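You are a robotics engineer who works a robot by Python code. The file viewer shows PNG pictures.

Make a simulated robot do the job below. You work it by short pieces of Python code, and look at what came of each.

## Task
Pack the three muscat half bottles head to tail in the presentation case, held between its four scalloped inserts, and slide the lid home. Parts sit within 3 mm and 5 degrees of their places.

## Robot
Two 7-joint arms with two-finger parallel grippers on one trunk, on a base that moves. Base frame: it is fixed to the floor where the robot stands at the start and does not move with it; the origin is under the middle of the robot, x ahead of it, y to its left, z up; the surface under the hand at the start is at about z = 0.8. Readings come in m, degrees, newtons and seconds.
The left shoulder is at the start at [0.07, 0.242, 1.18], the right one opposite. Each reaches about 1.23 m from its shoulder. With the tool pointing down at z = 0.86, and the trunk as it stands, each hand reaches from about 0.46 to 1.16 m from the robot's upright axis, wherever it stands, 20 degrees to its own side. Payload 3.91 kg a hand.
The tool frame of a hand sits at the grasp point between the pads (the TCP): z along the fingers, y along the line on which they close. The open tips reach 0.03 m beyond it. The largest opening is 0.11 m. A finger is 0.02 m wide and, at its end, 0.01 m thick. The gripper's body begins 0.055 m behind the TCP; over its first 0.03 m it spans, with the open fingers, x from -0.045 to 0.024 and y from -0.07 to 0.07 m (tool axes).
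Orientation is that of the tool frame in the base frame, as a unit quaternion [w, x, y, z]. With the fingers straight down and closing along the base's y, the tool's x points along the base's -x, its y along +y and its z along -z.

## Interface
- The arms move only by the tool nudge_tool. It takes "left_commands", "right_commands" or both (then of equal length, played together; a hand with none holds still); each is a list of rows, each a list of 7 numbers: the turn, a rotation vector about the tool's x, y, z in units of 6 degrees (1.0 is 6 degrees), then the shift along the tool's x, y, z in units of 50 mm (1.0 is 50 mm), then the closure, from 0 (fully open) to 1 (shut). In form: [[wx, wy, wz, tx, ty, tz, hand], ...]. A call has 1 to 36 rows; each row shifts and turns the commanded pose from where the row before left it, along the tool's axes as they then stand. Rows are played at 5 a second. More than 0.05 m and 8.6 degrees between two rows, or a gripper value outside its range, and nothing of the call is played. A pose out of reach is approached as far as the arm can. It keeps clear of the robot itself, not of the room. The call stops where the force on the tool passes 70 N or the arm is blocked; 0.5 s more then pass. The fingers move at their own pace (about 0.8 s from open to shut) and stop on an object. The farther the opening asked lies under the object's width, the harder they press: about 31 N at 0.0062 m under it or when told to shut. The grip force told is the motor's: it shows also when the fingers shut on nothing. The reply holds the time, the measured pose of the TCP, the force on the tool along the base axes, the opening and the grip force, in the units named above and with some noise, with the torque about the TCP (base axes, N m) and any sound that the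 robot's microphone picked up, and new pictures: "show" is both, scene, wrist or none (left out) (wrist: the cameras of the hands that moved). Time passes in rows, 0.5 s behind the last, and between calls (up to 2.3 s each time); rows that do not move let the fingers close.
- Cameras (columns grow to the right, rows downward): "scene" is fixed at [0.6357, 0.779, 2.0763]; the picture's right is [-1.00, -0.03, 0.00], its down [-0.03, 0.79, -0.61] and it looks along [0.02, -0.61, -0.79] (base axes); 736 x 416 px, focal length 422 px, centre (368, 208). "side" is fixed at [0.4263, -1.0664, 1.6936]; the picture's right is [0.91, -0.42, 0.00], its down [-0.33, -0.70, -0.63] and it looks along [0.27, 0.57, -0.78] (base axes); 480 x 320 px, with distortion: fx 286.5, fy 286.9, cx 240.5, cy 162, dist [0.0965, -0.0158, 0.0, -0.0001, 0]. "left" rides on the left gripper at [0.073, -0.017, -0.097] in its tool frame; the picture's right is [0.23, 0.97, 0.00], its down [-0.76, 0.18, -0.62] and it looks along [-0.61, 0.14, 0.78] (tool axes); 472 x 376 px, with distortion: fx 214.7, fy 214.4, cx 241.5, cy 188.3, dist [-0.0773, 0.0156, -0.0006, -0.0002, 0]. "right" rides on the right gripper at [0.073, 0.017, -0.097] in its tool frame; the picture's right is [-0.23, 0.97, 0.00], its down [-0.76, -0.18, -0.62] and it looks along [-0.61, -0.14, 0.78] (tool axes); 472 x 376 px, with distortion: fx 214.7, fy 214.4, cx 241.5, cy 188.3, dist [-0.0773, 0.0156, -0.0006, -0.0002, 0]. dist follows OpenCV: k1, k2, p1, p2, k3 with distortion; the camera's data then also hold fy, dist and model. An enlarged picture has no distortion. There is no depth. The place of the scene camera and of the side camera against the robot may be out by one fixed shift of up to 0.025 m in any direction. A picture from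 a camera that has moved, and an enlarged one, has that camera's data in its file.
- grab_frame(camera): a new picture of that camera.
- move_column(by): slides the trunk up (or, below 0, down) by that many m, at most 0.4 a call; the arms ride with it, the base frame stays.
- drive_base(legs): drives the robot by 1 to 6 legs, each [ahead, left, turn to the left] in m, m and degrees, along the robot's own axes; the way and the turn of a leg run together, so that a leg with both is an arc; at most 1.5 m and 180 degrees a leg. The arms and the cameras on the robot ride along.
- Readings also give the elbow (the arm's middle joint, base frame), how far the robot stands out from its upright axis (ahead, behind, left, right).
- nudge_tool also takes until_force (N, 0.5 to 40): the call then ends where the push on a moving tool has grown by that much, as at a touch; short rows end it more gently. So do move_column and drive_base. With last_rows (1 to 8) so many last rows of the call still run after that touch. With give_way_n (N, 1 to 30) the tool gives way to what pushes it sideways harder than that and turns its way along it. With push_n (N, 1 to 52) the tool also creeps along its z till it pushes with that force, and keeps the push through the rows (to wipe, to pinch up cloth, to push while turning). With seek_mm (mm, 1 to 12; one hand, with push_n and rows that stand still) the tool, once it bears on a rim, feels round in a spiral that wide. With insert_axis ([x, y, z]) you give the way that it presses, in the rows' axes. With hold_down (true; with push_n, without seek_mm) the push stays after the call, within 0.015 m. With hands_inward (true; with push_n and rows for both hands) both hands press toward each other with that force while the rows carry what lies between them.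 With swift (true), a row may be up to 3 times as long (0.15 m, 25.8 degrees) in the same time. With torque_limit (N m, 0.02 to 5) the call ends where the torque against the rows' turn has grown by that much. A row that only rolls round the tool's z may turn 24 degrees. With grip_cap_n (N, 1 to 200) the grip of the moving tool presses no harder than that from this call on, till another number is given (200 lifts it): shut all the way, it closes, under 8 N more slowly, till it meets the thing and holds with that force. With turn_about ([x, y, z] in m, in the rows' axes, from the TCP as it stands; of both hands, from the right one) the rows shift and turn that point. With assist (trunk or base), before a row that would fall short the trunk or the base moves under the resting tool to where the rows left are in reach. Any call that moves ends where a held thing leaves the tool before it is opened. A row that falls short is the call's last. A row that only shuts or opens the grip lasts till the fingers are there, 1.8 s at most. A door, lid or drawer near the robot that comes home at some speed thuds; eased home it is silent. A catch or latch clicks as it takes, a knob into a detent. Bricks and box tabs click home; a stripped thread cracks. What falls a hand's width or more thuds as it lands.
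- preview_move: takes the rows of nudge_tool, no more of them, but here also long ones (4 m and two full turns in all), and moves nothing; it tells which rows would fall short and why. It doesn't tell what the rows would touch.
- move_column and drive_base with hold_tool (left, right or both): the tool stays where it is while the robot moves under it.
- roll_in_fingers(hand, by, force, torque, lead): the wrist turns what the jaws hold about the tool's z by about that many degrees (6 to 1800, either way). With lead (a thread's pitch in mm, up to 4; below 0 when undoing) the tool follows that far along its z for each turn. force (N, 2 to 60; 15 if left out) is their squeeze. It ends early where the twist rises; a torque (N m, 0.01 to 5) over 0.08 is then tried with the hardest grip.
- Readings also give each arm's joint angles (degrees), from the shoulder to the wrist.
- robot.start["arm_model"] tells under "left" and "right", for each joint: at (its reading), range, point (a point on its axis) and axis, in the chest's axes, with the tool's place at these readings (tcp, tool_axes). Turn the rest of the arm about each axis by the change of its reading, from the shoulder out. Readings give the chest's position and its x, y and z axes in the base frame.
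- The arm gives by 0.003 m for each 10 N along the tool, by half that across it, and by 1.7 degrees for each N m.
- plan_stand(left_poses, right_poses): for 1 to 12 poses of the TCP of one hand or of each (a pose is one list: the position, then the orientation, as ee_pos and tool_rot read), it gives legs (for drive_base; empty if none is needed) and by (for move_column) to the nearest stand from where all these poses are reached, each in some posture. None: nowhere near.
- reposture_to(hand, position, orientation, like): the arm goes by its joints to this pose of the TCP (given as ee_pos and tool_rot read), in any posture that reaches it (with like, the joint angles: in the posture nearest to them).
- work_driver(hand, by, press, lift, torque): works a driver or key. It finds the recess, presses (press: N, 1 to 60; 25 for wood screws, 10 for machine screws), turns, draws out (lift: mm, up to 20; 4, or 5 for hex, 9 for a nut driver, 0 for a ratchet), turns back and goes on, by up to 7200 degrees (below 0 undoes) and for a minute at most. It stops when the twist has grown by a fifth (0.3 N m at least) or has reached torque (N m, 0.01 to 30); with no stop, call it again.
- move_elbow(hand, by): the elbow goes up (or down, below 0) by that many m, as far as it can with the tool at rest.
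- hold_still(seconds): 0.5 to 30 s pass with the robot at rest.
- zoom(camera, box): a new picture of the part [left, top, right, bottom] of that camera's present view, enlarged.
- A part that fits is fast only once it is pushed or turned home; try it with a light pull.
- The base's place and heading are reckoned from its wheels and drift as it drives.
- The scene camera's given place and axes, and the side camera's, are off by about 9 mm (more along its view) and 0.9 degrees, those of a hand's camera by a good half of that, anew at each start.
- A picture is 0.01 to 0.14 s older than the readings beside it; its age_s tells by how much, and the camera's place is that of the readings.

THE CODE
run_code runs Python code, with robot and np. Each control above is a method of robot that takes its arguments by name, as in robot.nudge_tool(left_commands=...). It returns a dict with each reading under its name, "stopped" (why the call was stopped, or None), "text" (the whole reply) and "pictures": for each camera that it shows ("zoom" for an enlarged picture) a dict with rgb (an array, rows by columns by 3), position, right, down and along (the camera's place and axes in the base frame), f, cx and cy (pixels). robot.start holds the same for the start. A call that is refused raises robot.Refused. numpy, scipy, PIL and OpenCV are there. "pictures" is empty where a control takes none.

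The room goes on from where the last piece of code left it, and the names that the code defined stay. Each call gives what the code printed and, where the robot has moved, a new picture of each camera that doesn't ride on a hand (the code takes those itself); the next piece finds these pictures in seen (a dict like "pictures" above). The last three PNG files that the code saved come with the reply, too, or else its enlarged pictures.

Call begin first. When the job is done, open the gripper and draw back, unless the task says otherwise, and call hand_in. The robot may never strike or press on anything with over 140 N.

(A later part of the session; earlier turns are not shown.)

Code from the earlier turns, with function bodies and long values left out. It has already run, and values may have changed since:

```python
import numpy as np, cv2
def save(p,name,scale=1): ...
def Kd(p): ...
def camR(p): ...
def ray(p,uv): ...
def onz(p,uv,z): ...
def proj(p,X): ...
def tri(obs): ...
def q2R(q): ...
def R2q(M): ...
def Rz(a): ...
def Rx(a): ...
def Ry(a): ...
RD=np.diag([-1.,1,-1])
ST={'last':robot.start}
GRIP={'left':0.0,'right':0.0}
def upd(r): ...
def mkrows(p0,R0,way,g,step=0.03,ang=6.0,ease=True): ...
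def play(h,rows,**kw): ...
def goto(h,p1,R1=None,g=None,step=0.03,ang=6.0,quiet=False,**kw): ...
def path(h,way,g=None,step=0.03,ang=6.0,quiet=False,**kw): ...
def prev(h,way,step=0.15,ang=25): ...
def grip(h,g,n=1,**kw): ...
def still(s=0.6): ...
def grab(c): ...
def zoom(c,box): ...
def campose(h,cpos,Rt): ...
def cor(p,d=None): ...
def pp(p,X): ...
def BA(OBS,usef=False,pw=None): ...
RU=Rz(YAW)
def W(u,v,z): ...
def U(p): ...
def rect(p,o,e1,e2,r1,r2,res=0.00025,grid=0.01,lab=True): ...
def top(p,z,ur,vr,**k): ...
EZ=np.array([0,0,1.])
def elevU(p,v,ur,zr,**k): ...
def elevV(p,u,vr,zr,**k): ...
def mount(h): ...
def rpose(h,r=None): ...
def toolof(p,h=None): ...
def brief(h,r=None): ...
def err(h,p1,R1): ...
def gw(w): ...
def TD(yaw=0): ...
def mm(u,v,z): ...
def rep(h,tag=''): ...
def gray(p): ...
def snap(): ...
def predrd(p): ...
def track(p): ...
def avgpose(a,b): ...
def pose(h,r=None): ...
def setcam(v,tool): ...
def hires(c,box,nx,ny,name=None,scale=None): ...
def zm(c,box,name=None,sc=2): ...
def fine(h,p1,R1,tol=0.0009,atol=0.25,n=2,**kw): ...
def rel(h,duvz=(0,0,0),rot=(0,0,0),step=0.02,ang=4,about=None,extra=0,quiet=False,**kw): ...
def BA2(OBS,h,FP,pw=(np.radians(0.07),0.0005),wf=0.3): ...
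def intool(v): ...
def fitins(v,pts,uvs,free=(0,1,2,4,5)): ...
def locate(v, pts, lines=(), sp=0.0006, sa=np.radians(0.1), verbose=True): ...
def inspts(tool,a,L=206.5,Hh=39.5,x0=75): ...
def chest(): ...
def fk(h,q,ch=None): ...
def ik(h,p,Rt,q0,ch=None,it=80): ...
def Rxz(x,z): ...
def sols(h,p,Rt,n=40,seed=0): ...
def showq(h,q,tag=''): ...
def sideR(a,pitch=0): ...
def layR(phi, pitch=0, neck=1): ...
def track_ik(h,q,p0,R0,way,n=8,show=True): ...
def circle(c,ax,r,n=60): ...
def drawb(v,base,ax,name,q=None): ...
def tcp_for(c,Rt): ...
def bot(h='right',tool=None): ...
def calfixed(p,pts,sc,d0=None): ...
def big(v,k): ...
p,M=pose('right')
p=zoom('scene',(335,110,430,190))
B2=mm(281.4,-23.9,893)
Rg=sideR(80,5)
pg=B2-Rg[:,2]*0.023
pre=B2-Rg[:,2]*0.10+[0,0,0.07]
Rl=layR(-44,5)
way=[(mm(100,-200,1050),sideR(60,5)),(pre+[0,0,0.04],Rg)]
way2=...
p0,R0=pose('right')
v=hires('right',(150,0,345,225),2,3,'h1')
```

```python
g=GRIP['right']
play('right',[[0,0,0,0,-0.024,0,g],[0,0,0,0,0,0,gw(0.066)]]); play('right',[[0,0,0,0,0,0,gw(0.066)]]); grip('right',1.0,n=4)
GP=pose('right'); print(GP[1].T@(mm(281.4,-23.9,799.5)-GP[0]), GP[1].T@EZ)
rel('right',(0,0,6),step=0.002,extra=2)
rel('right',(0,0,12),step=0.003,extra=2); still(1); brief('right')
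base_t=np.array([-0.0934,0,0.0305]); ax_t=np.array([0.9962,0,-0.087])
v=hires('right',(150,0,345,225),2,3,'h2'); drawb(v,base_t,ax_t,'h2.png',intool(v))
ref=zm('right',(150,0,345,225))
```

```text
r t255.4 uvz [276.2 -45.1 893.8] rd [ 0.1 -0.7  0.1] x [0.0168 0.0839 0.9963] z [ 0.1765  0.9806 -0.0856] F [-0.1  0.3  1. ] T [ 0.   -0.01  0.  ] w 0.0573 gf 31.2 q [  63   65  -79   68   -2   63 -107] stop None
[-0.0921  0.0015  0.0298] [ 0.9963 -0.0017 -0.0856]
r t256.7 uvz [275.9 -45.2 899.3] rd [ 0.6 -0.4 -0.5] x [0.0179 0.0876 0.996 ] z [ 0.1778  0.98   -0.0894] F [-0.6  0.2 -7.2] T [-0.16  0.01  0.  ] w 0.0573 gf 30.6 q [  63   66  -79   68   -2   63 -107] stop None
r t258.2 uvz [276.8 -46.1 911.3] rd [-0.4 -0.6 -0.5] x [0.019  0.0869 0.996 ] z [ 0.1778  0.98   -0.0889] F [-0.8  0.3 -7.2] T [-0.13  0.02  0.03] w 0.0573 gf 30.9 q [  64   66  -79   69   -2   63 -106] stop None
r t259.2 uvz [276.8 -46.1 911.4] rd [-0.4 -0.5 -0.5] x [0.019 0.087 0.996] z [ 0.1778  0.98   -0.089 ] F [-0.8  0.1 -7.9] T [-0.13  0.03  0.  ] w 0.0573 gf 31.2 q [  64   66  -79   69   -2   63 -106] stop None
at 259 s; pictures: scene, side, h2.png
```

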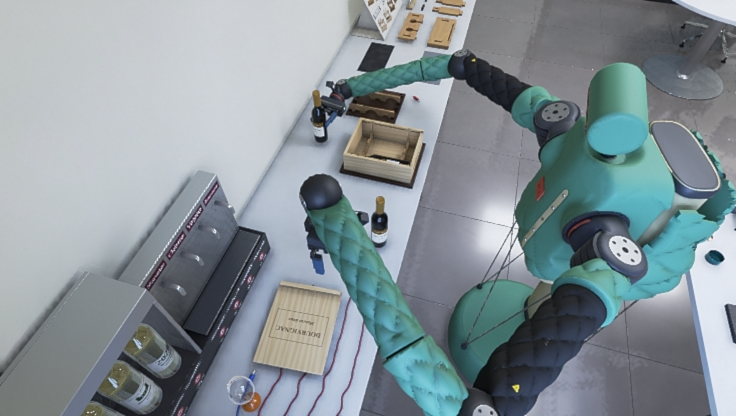

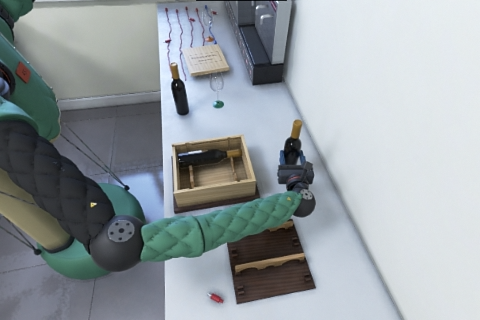

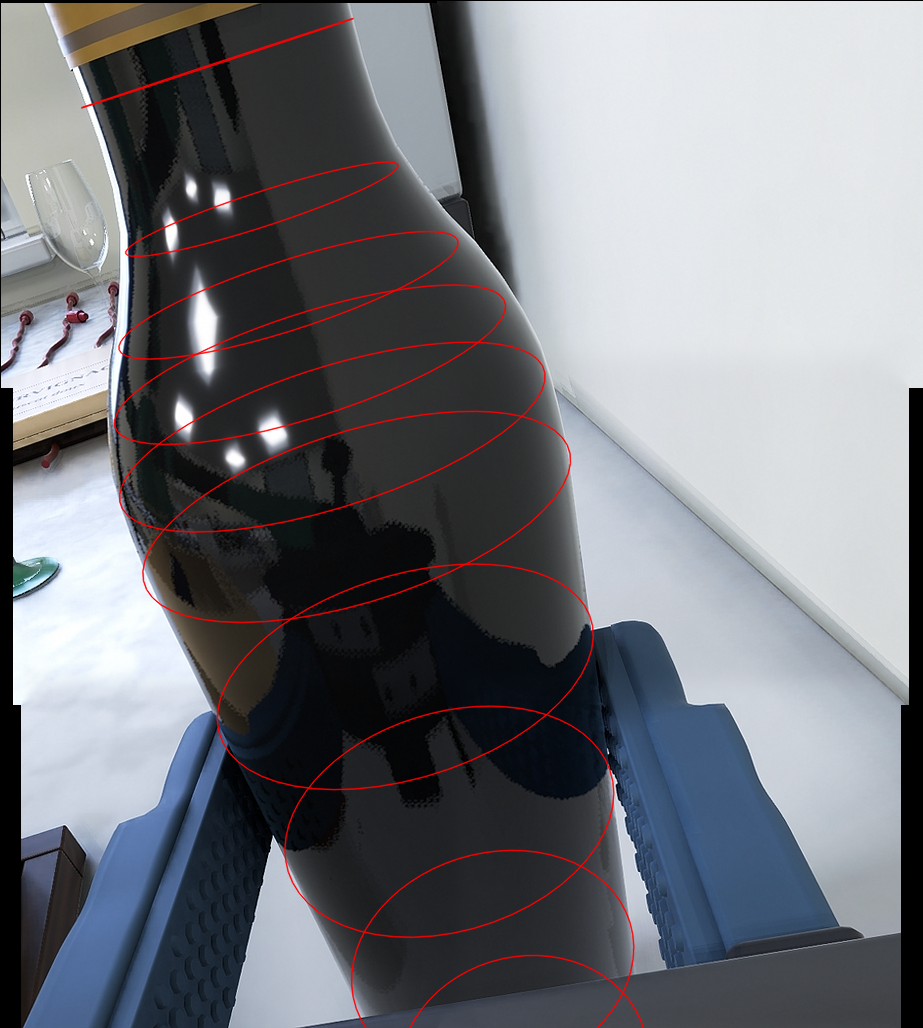

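```python
base_t=np.array([-0.0920,0,0.0304])
way=[(tcp_for(mm(281,-24,1025),Rg),Rg),(tcp_for(mm(110,-130,1030),Rg),Rg)]
path('right',way,step=0.02,ang=4)
R1=layR(30,5); R2=layR(-5,5)
way=[(tcp_for(mm(-20,-50,1005),R1),R1),(tcp_for(mm(-27.7,-50,975),R2),R2),(tcp_for(mm(-27.7,-58,950),Rl),Rl)]
prev('right',way+[(tcp_for(mm(-27.7,-66,846),Rl),Rl)])
path('right',way[:1],step=0.015,ang=3.5)
path('right',way[1:],step=0.015,ang=3.5); still(1); brief('right'); bot()
print(U(ST['last']['right_elbow']))
b=zm('right',(150,0,345,225))
save(np.hstack([ref['rgb'],b['rgb']]),'a.png',1.5)
```

```text
r t263.5 uvz [ 106.6 -153.2 1032.1] rd [-0.3 -1.3 -0.6] x [0.01   0.0832 0.9965] z [ 0.1673  0.9823 -0.0837] F [-0.9  0.5 -7.4] T [-0.14 -0.01  0.01] w 0.0573 gf 31.4 q [  61   90  -75   92    1   63 -104] stop None
10 rows: every row is in reach
r t269.9 uvz [ -19.2  -60.9 1025.5] rd [ 0.6 -0.6 -0.1] x [ 0.9961  0.0419 -0.0778] z [-0.0884  0.4994 -0.8619] F [ 0.  -0.5 -7.3] T [-0.11 -0.02  0.01] w 0.0573 gf 31.2 q [ 53  92 -52 117 -62  75  35] stop None
r t276.0 uvz [-25.6 -41.2 965. ] rd [ 0.3 -0.8  0.1] x [ 0.9958 -0.0628 -0.0667] z [-0.0916 -0.6926 -0.7155] F [ 1.   0.2 -6.3] T [ 0.08 -0.04  0.01] w 0.0573 gf 30.8 q [ 112   67 -125  123 -103  116   69] stop None
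r t277.0 uvz [-24.7 -41.  965.4] rd [ 0.5 -0.1 -0.3] x [ 0.9958 -0.0628 -0.0663] z [-0.0914 -0.6921 -0.716 ] F [ 0.4  0.1 -6.8] T [ 0.08 -0.04 -0.06] w 0.0573 gf 30.8 q [ 112   67 -125  123 -103  116   69] stop None
   base [-119.1  -56.3  949.7] mid [-24.1 -56.5 949.4] top [120.9 -56.8 948.8]
[-0.2321 -0.3415  1.2525]
at 277 s; pictures: scene, side, a.png
```

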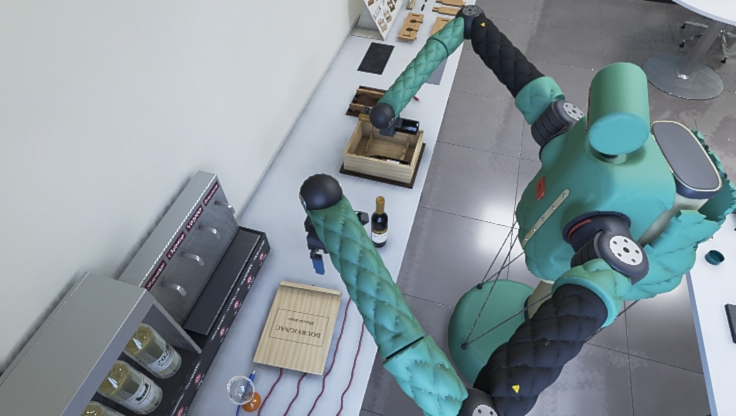

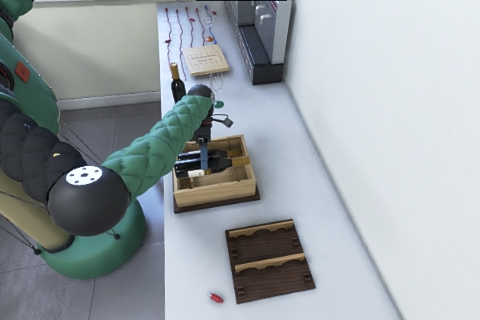

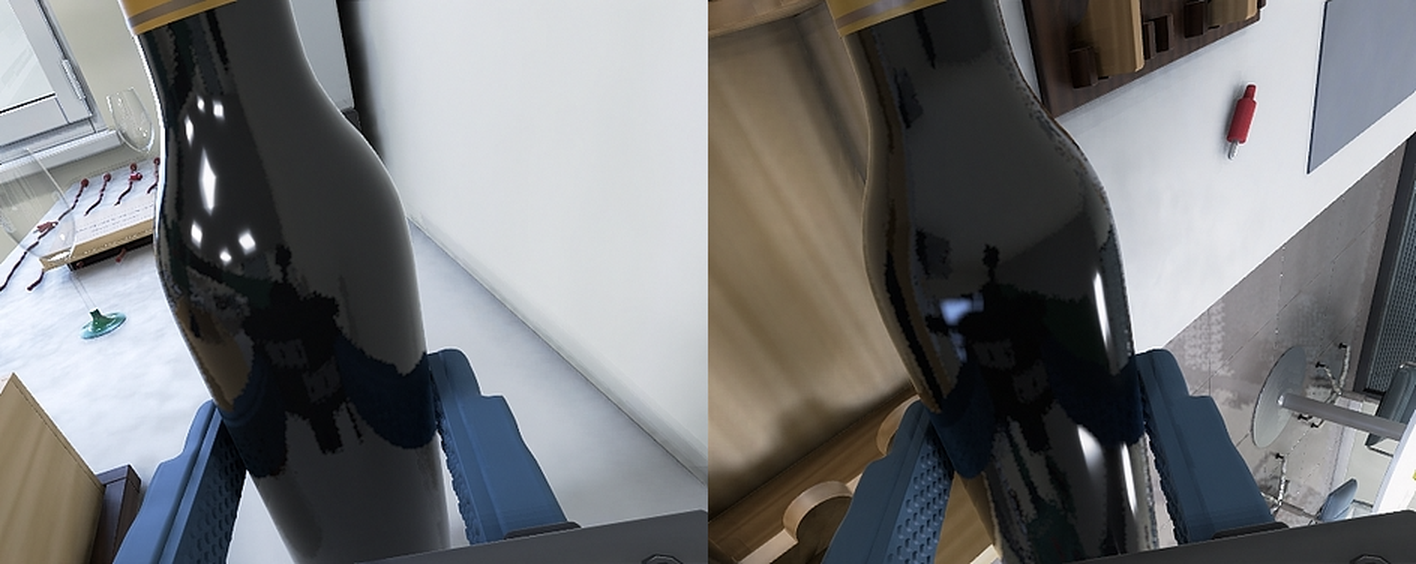

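```python
goto('right',tcp_for(mm(-27.7,-59,925),Rl),Rl,step=0.006,until_force=4)
fine('right',tcp_for(mm(-27.7,-59,922),Rl),Rl,until_force=4); bot()
p,M=pose('right'); vv=big(zm('scene',(348,112,428,152)),2); drawb(vv,p+M@base_t,M@ax_t,'a.png')
psd=zoom('side',(160,125,270,205)); psd['cam']='side'; save(psd,'b.png',2.5)
```

```text
r t278.9 uvz [-26.6 -43.4 940.4] rd [ 0.1 -0.7 -2.2] x [ 0.9964 -0.0588 -0.0612] z [-0.0849 -0.6915 -0.7174] F [ 0.2 -0.1 -7.3] T [ 0.08 -0.05 -0.02] w 0.0573 gf 30.9 q [ 111   67 -126  123 -104  114   70] stop None
  fine: err 1.36 mm 0.16 deg
r t280.4 uvz [-26.9 -42.9 937.7] rd [ 0.1 -0.2  0.4] x [ 0.9964 -0.0586 -0.061 ] z [-0.0846 -0.6912 -0.7176] F [ 0.1  0.  -7.8] T [ 0.09 -0.04  0.02] w 0.0573 gf 31.3 q [ 111   67 -126  123 -104  114   70] stop None
   base [-121.2  -58.5  921.5] mid [-26.2 -58.4 921.6] top [118.8 -58.1 921.9]
at 280 s; pictures: scene, side, a.png, b.png
```

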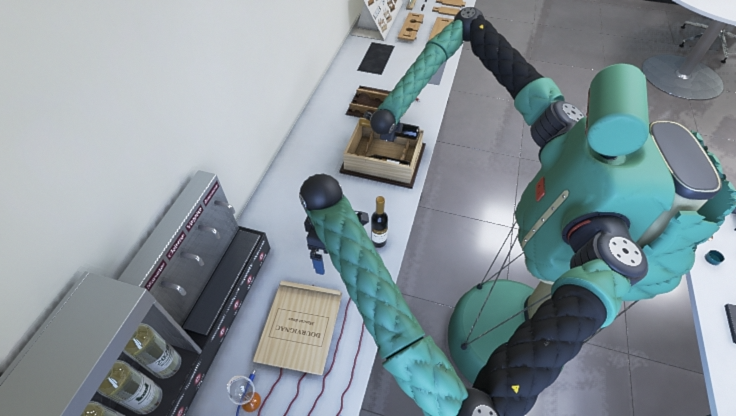

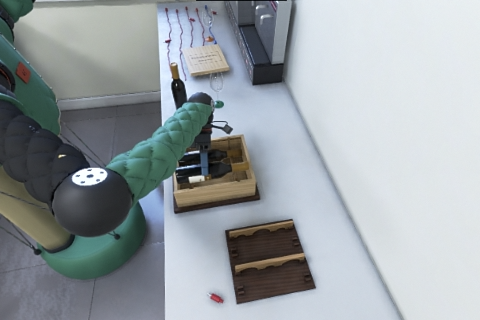

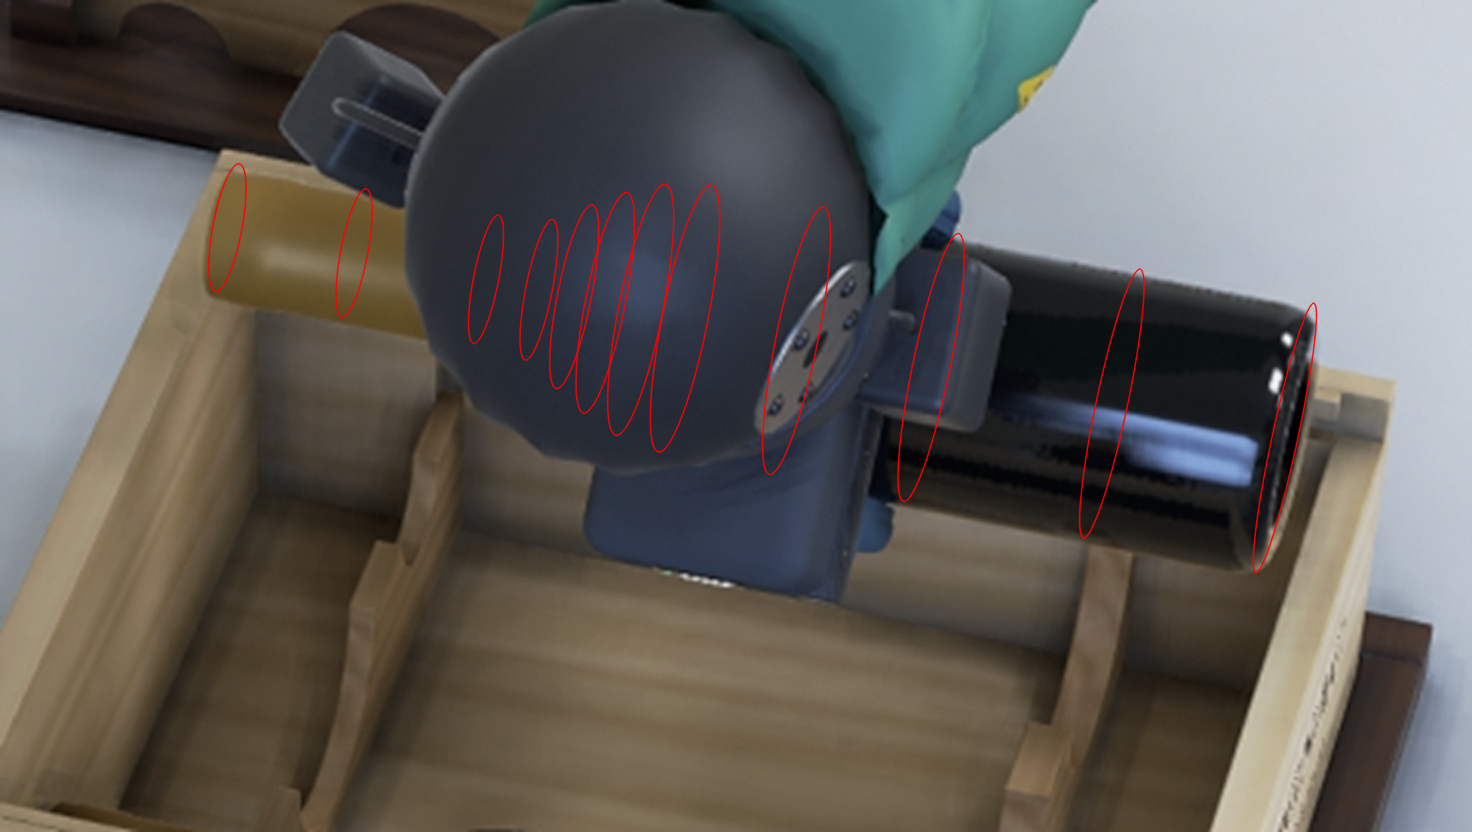

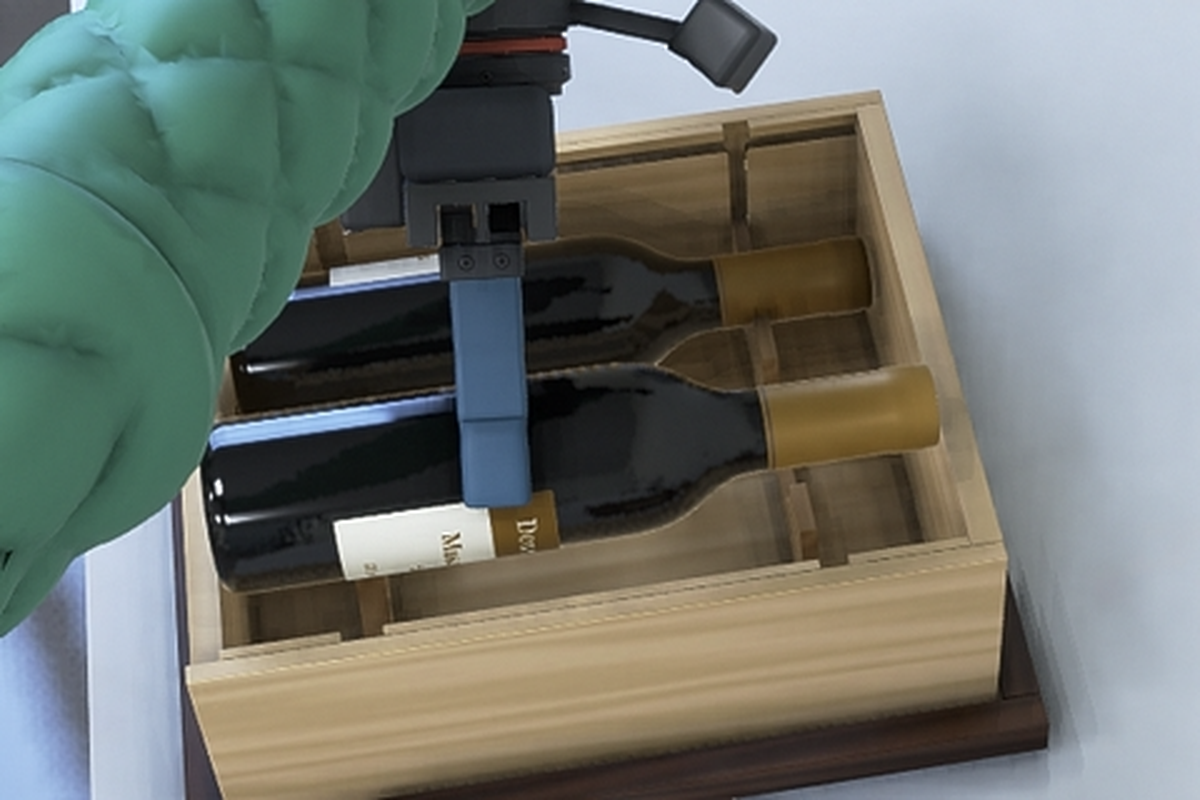

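```python
r=rel('right',(1.0,-1,-30),step=0.004,until_force=4,extra=2); bot()
if not r['stopped']:
    r=goto('right',tcp_for(mm(-27.7,-61.5,867),Rl),Rl,step=0.003,until_force=4); bot()
psd=zoom('side',(160,125,270,205)); save(psd,'b.png',2.5)
save(grab('right'),'a.png',2)
```

```text
r t283.6 uvz [-23.7 -46.2 909.3] rd [-0.  -0.9  0.3] x [ 0.9964 -0.058  -0.0615] z [-0.0845 -0.6916 -0.7173] F [ 0.4  0.5 -7.2] T [ 0.15 -0.02  0.01] w 0.0573 gf 31.1 q [ 108   66 -127  121 -106  111   70] stop None
   base [-118.   -61.9  893.2] mid [-23.  -61.7 893.3] top [122.  -61.3 893.5]
r t285.9 uvz [-26.7 -45.4 881.4] rd [ 0.  -0.2 -0.3] x [ 0.996  -0.0673 -0.0593] z [-0.0894 -0.6931 -0.7153] F [-0.2 -1.2 -7.2] T [ 0.12 -0.05  0.  ] w 0.0573 gf 31.4 q [ 106   65 -128  121 -107  110   72] stop None
   base [-121.   -60.2  865.1] mid [-26.  -60.9 865.4] top [119.  -61.9 865.9]
at 286 s; pictures: scene, side, b.png, a.png
```

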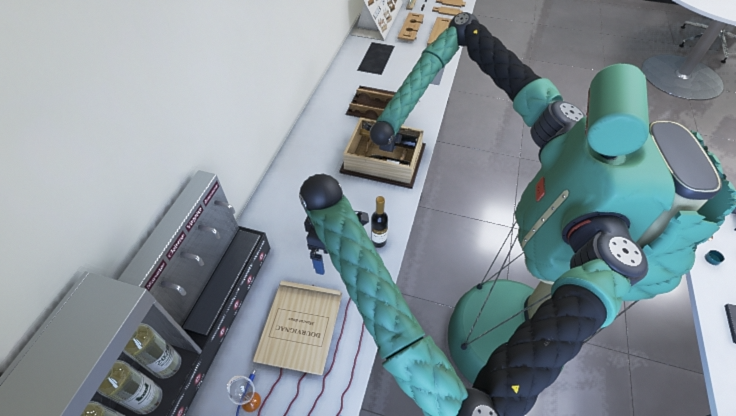

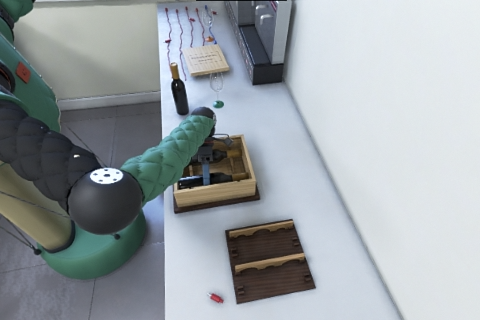

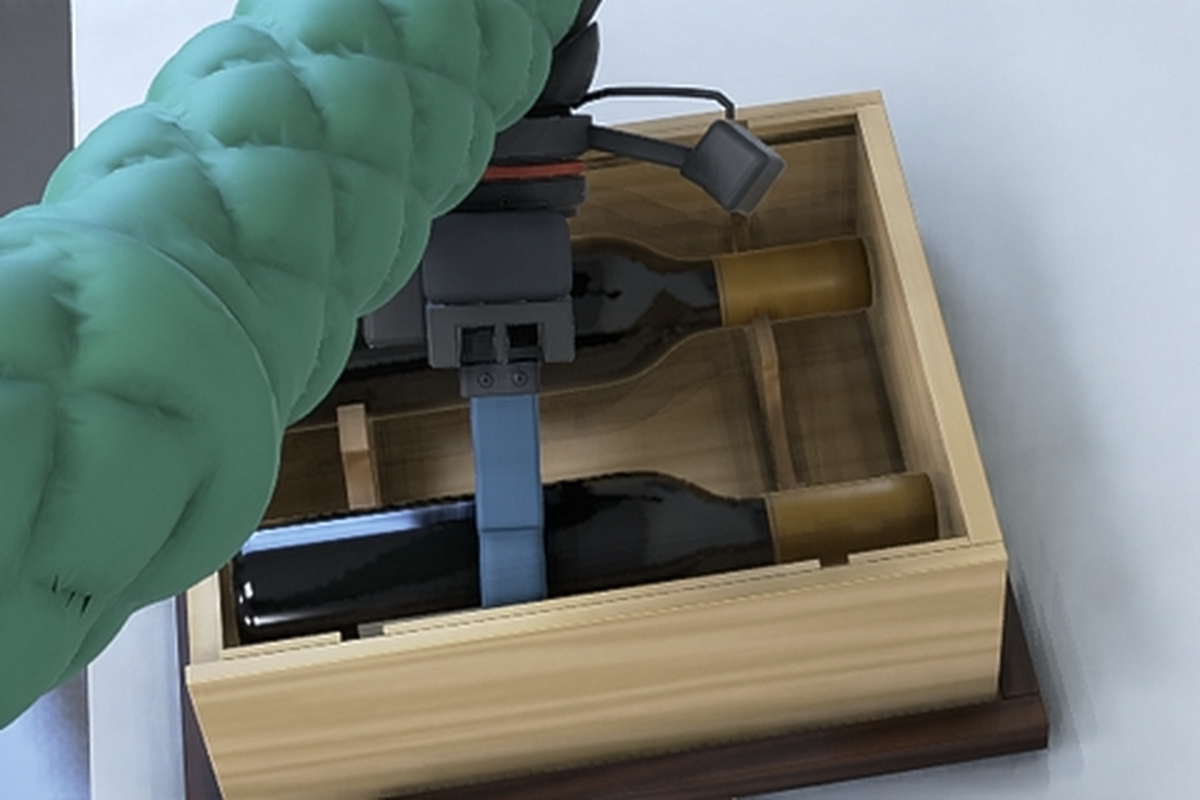

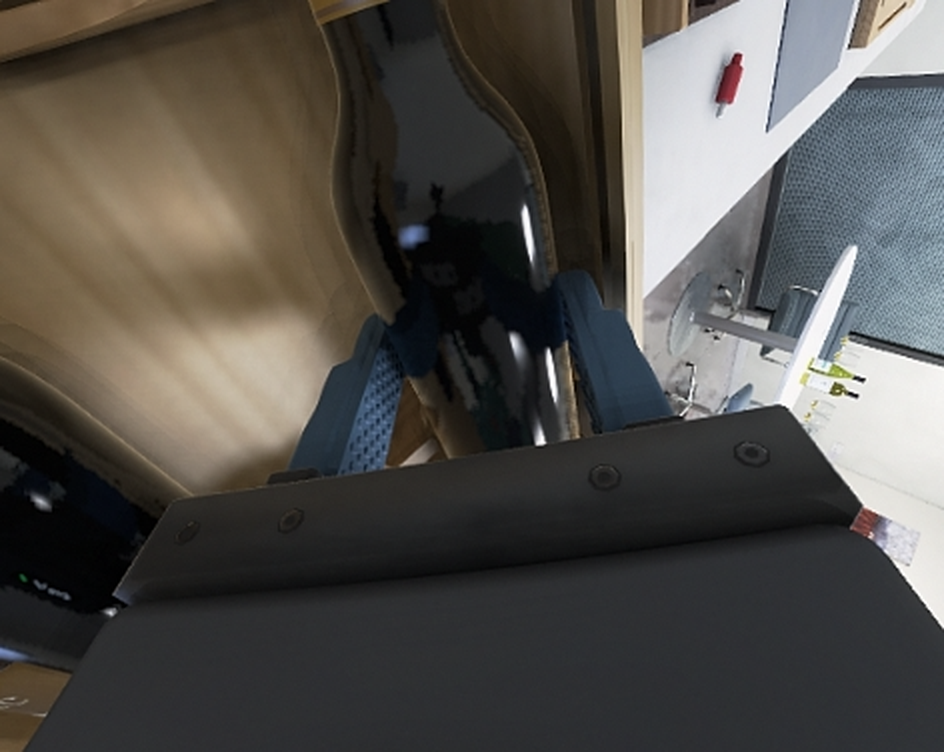

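```python
r=rel('right',(0.6,-4.2,-9),rot=(0,0,0.2),step=0.0015,until_force=4,extra=2); bot()
if not r['stopped']:
    r=rel('right',(0,0,-14),step=0.001,until_force=5,extra=2); bot()
still(1); brief('right'); bot()
```

```text
r t288.1 uvz [-26.  -49.3 873.6] rd [-0.4 -0.8 -0.5] x [ 0.9959 -0.0673 -0.0601] z [-0.09   -0.6935 -0.7148] F [-0.   0.5 -6.9] T [ 0.11 -0.04 -0.02] w 0.0573 gf 31.1 q [ 105   65 -128  120 -108  109   72] stop None
   base [-120.4  -64.2  857.4] mid [-25.4 -64.8 857.7] top [119.6 -65.8 858. ]
STOPPED: stopped in row 12 (right hand): the force on the tool changed by as much as was asked; the commanded pose now lies on the row's line, as far along as the tool got
r t291.0 uvz [-25.3 -49.9 863.8] rd [ 1.  -0.5  0.2] x [ 0.9966 -0.0576 -0.0589] z [-0.0824 -0.6925 -0.7167] F [ 0.4 -0.6 -4.8] T [ 0.04 -0.05 -0.03] w 0.0573 gf 32.0 q [ 104   65 -128  120 -108  108   72] stop stopped in row 12 (right hand): the force on the tool changed by as much as was asked; the commanded pose now lies on the row's line, as far along as the tool got
   base [-119.4  -65.7  847.4] mid [-24.4 -65.4 847.8] top [120.6 -65.  848.3]
r t292.0 uvz [-25.2 -49.9 863.8] rd [ 1.  -0.5  0.2] x [ 0.9966 -0.0576 -0.0589] z [-0.0824 -0.6925 -0.7167] F [ 0.7  0.4 -4.2] T [ 0.05 -0.02  0.03] w 0.0573 gf 31.1 q [ 104   65 -128  120 -108  108   72] stop None
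   base [-119.4  -65.7  847.4] mid [-24.4 -65.4 847.8] top [120.6 -65.  848.3]
at 292 s; pictures: scene, side
```

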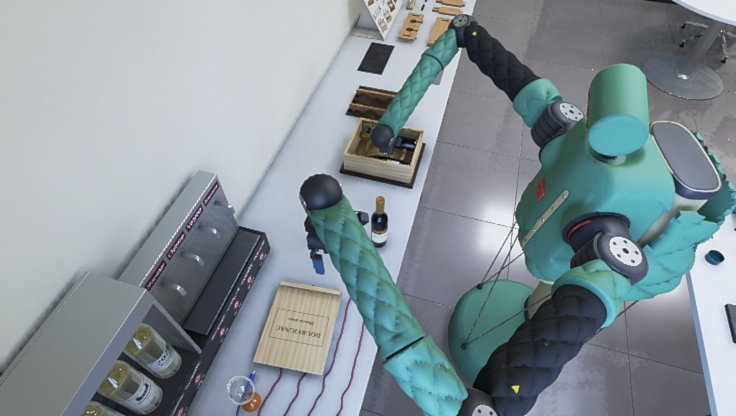

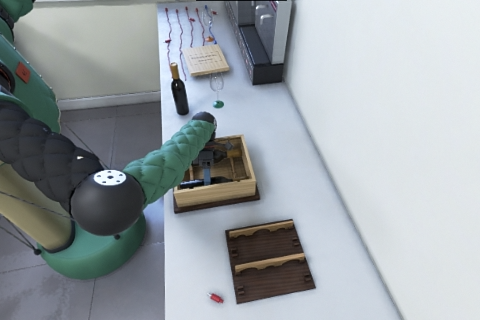

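```python
r=rel('right',(0,-0.2,-1.5),step=0.0005,extra=3); bot()
grip('right',gw(0.0613),n=3); still(1); brief('right')
F=np.array(ST['last']['right_wrist_force'])
if np.linalg.norm(F)<4:
    p,M=pose('right')
    r=goto('right',p-M[:,2]*0.015,M,step=0.003,until_force=5)
    if not r['stopped']:
        p,M=pose('right')
        r=goto('right',p-M[:,2]*0.035+[0,0,0.008],M,step=0.008,until_force=5)
save(grab('right'),'a.png',2)
```

```text
r t293.7 uvz [-25.3 -49.8 863.7] rd [ 1.  -0.5  0.2] x [ 0.9965 -0.0581 -0.0593] z [-0.0831 -0.6934 -0.7157] F [-0.5 -0.  -0.9] T [ 0.05  0.02 -0.01] w 0.0573 gf 31.0 q [ 104   65 -128  120 -108  108   72] stop None
   base [-119.5  -65.6  847.4] mid [-24.5 -65.3 847.7] top [120.5 -65.  848.1]
r t295.8 uvz [-25.4 -49.7 864. ] rd [ 1.  -0.5  0.2] x [ 0.9965 -0.058  -0.0603] z [-0.0837 -0.6923 -0.7167] F [ 0.7  0.2 -0.2] T [0.02 0.04 0.01] w 0.0611 gf 0.1 q [ 104   65 -128  120 -108  108   72] stop None
r t296.8 uvz [-25.4 -49.8 864. ] rd [ 1.  -0.5  0.2] x [ 0.9965 -0.0579 -0.0603] z [-0.0836 -0.6922 -0.7168] F [-0.1  0.4 -0.8] T [-0.01  0.03 -0.02] w 0.0611 gf 0.0 q [ 104   65 -128  120 -108  108   72] stop None
r t298.3 uvz [-23.8 -40.1 873.6] rd [-0.1 -0.4 -0.4] x [ 0.9965 -0.0572 -0.0605] z [-0.0833 -0.6924 -0.7167] F [ 0.2  1.4 -0.1] T [-0.   -0.02 -0.01] w 0.0611 gf 0.0 q [ 105   64 -128  120 -107  109   72] stop None
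r t300.6 uvz [-20.4 -15.6 907.1] rd [-0.2 -0.5 -0.7] x [ 0.9965 -0.0578 -0.0605] z [-0.0837 -0.6918 -0.7172] F [-0.8  0.4  0.2] T [ 0.02 -0.01 -0.01] w 0.0611 gf 0.0 q [ 106   63 -125  121 -104  112   73] stop None
at 301 s; pictures: scene, side, a.png
```

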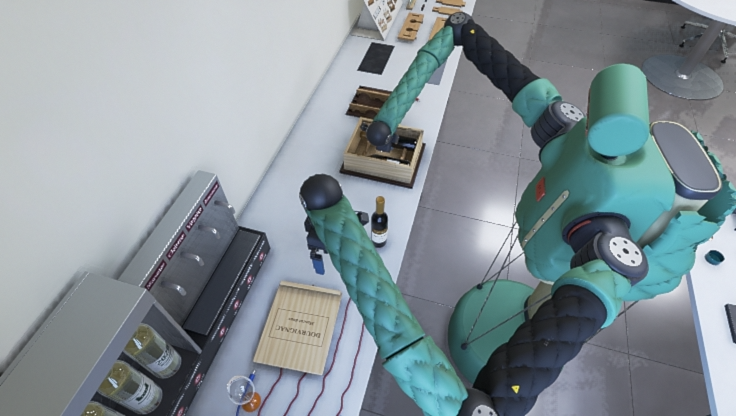

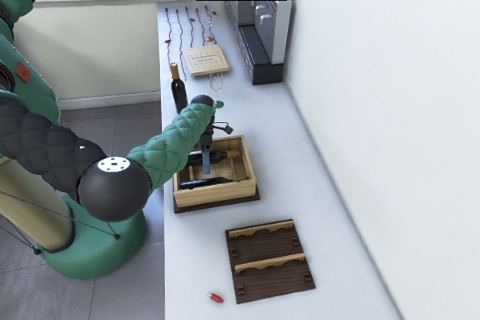

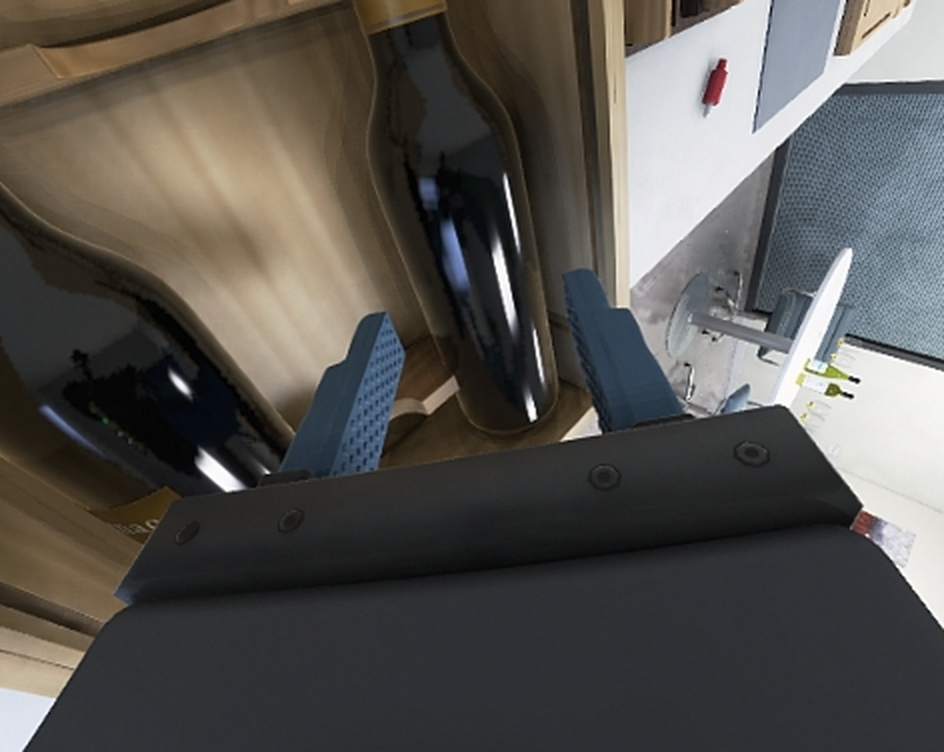

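```python
rel('right',(0,0,45),step=0.012)
Rv=RU@Rz(180)@Ry(12)@RD
way=[(mm(-10,0,1020),layR(-5,0)),(campose('right',mm(70,0,1220),Rv),Rv)]
prev('right',way); path('right',way,step=0.025,ang=5); grip('right',0.0,n=2); still()
v=hires('right',(130,0,350,215),3,3,'c6')
save(top(v,0.8465,(-0.145,0.145),(-0.12,0.12),res=0.00022),'a.png')
```

```text
r t301.9 uvz [-21.  -16.2 952.9] rd [ 0.9 -1.4 -0.7] x [ 0.9965 -0.0582 -0.0604] z [-0.0839 -0.6915 -0.7175] F [ 0.2 -0.5  0.4] T [-0.01  0.02 -0.01] w 0.0611 gf 0.1 q [ 108   64 -123  122 -102  115   72] stop None
3 rows: every row is in reach
r t305.3 uvz [  18.6   18.6 1107.5] rd [ 0.1 -0.4 -0.9] x [ 0.9776 -0.0036  0.2104] z [ 0.2104 -0.003  -0.9776] F [-0.6 -0.4  0.9] T [-0.01 -0.   -0.06] w 0.0611 gf 0.1 q [ 116   77 -105  123  -91   89   60] stop None
r t306.5 uvz [  19.6   18.5 1107.4] rd [ 0.4 -0.1 -0.5] x [ 0.9781 -0.0021  0.2083] z [ 0.2083 -0.0025 -0.9781] F [ 0.1 -0.4  0.1] T [0.02 0.03 0.02] w 0.1097 gf 0.1 q [ 115   77 -105  123  -91   89   60] stop None
at 307 s; pictures: scene, side, c6.png, a.png
```

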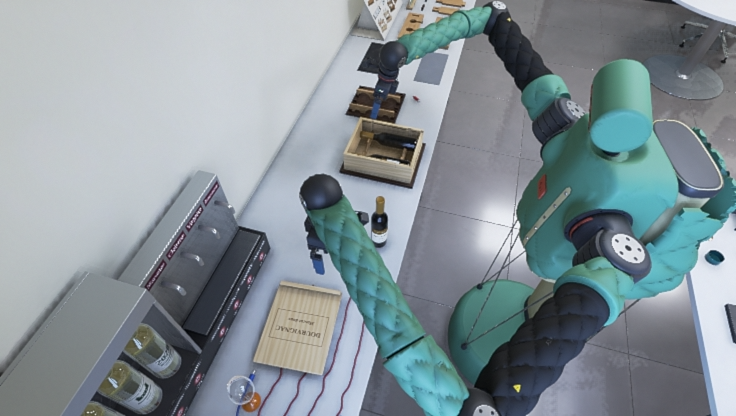

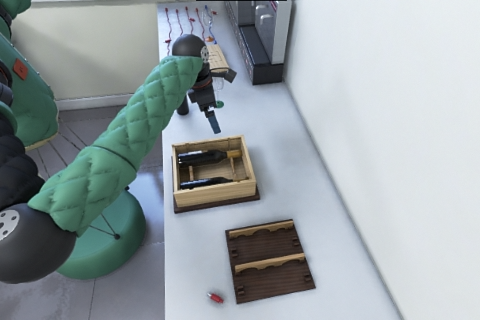

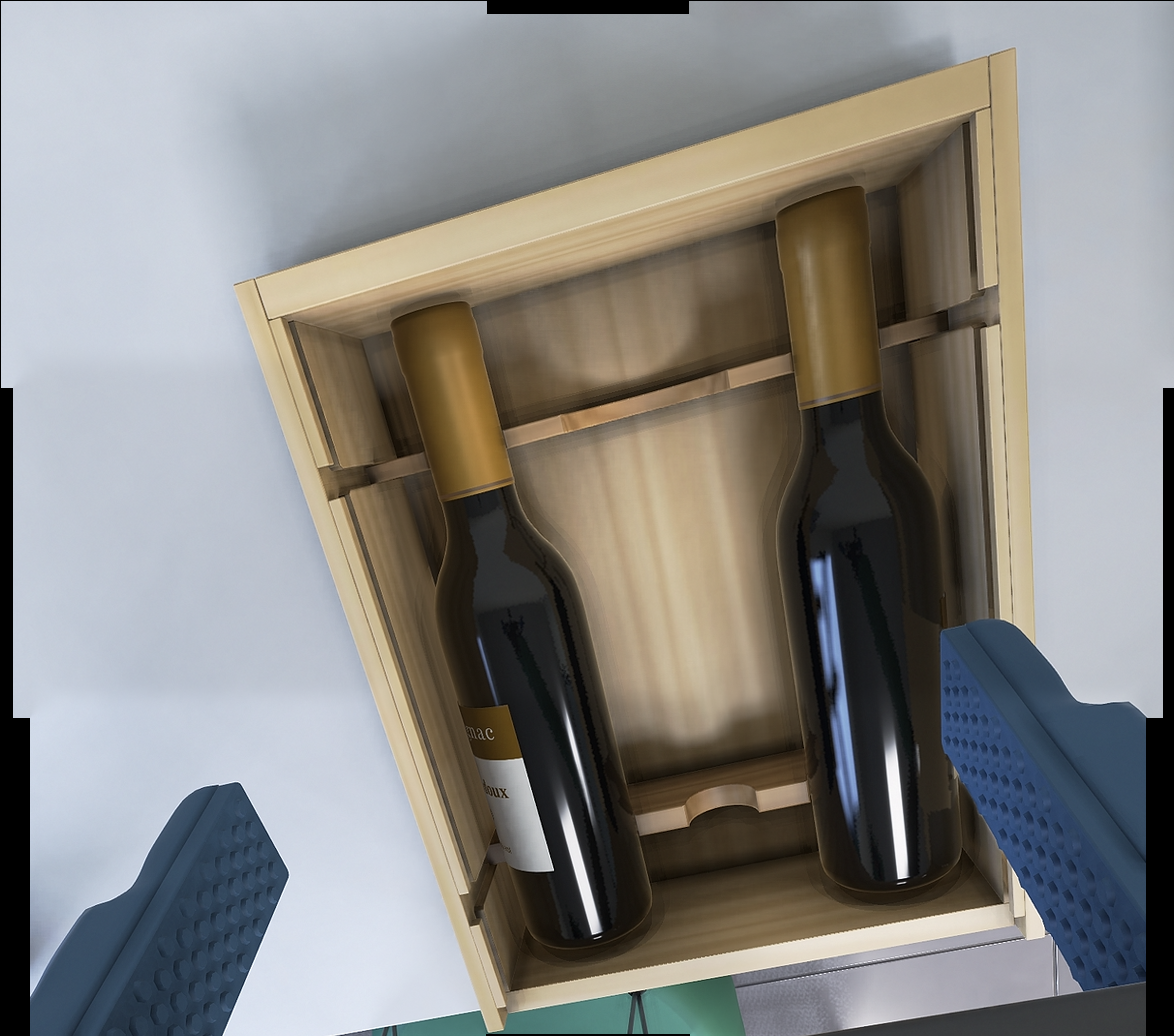

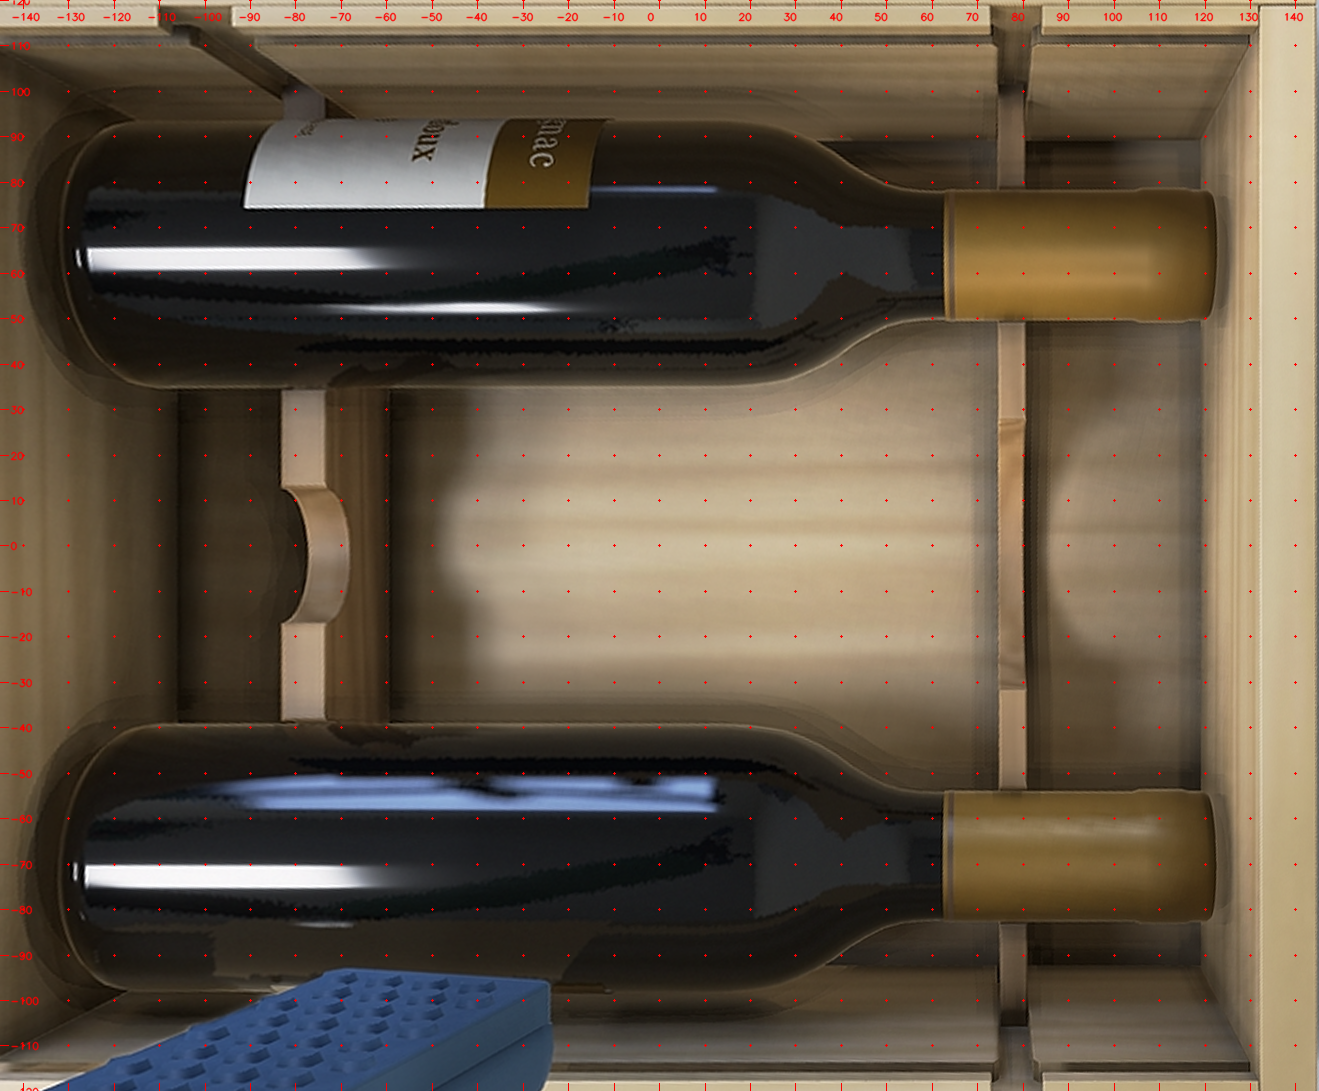

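```python
psc=zm('scene',(355,185,405,255)); save(psc,'a.png',1.5)
b1g=cor(psc); 
B1=mm(-92,410,869.5)
Rf=TD(0)
q0=ST['last']['right_joint angles']; p0,R0=pose('right')
for a in (40,60,80):
    Rg=sideR(a,2); pg=B1-Rg[:,2]*0.022; pre=B1-Rg[:,2]*0.13+[0,0,0.09]
    print('a',a)
    way=[(mm(-100,150,1100),layR(45,0)),(pre,Rg),(pg,Rg),(pg+[0,0,0.15],Rg),(mm(-100,230,1040),Rg),(mm(-20,100,1040),layR(60,0,-1)),(mm(50,0,1000),Rf),(mm(50,0,868),Rf)]
    track_ik('right',q0,p0,R0,way)
    prev('right',way)
```

```text
a 40
   ok [ 108   83 -103  133  -62   52   56] elbow [-353. -416. 1216.] wrist [-100.   16. 1234.]
   FAIL [ -15    8  -15  142 -162   34  -10] elbow [-658.  -17.  665.] wrist [-301.  219.  925.]
   FAIL [ -11    1  -15  132 -162   34  -18] elbow [-648.   57.  655.] wrist [-254.  274.  877.]
   ok [  -3  -19   -9  142 -162   60  -29] elbow [-614.  249.  680.] wrist [-254.  274. 1027.]
   FAIL [  -2   22    0  142 -143   46   -3] elbow [-506. -116.  691.] wrist [-205.  104. 1025.]
   FAIL [ 122   74 -145  119 -162  -27  -33] elbow [-295. -381. 1260.] wrist [ -16.  -23. 1047.]
   FAIL [ 134   67 -144  114  -80   73 -128] elbow [-277. -352. 1330.] wrist [  50.    0. 1190.]
   ok [ 121   65 -145  112  -87   61 -126] elbow [-238. -332. 1297.] wrist [  50.    0. 1058.]
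19 rows: right hand would fall short: row 4, 5, 6, 7, 8, 9, 10, 11, 12 (row 4: joint 4 at its end (1 is at the shoulder); short by 0.055 m and 21.0 degrees; another posture of the arm reaches the last pose; with assist the robot looks for a place from which the rows are in reach)
a 60
   ok [ 108   83 -103  133  -62   52   56] elbow [-353. -416. 1216.] wrist [-100.   16. 1234.]
   FAIL [   2   52  -28  142 -162   20   29] elbow [-430. -317.  850.] wrist [-242.  133.  964.]
   ok [   7   38  -36  129 -162   20   18] elbow [-415. -210.  762.] wrist [-198.  226.  877.]
   ok [  19   38  -33  138 -156   36   23] elbow [-336. -192.  789.] wrist [-198.  226. 1027.]
   FAIL [   4   64  -16  142 -144   17   28] elbow [-408. -376.  948.] wrist [-195.   65. 1047.]
   FAIL [ 122   74 -145  119 -162  -27  -33] elbow [-295. -381. 1260.] wrist [ -16.  -23. 1047.]
   FAIL [ 134   67 -144  114  -80   73 -128] elbow [-277. -352. 1330.] wrist [  50.    0. 1190.]
   ok [ 121   65 -145  112  -87   61 -126] elbow [-238. -332. 1297.] wrist [  50.    0. 1058.]
19 rows: right hand would fall short: row 4, 5, 6, 7 (row 4: joint 4 at its end (1 is at the shoulder); short by 0.022 m and 9.0 degrees; another posture of the arm reaches the last pose; with assist the robot looks for a place from which the rows are in reach)
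a 80
   ok [ 108   83 -103  133  -62   52   56] elbow [-353. -416. 1216.] wrist [-100.   16. 1234.]
   ok [  53   72  -80  133 -137   -9   21] elbow [-294. -371. 1080.] wrist [-148.   95.  971.]
   ok [  41   55  -72  123 -136   -4   11] elbow [-251. -279.  948.] wrist [-129.  201.  877.]
   ok [  48   58  -64  132 -130    8   17] elbow [-230. -288.  994.] wrist [-129.  201. 1027.]
   ok [  85   80 -105  135 -143  -15   37] elbow [-324. -402. 1174.] wrist [-133.   43. 1047.]
   FAIL [ 122   74 -145  119 -162  -27  -33] elbow [-295. -381. 1260.] wrist [ -16.  -23. 1047.]
   FAIL [ 134   67 -144  114  -80   73 -128] elbow [-277. -352. 1330.] wrist [  50.    0. 1190.]
   ok [ 121   65 -145  112  -87   61 -126] elbow [-238. -332. 1297.] wrist [  50.    0. 1058.]
18 rows: every row is in reach
at 307 s; pictures: scene, side, a.png
```

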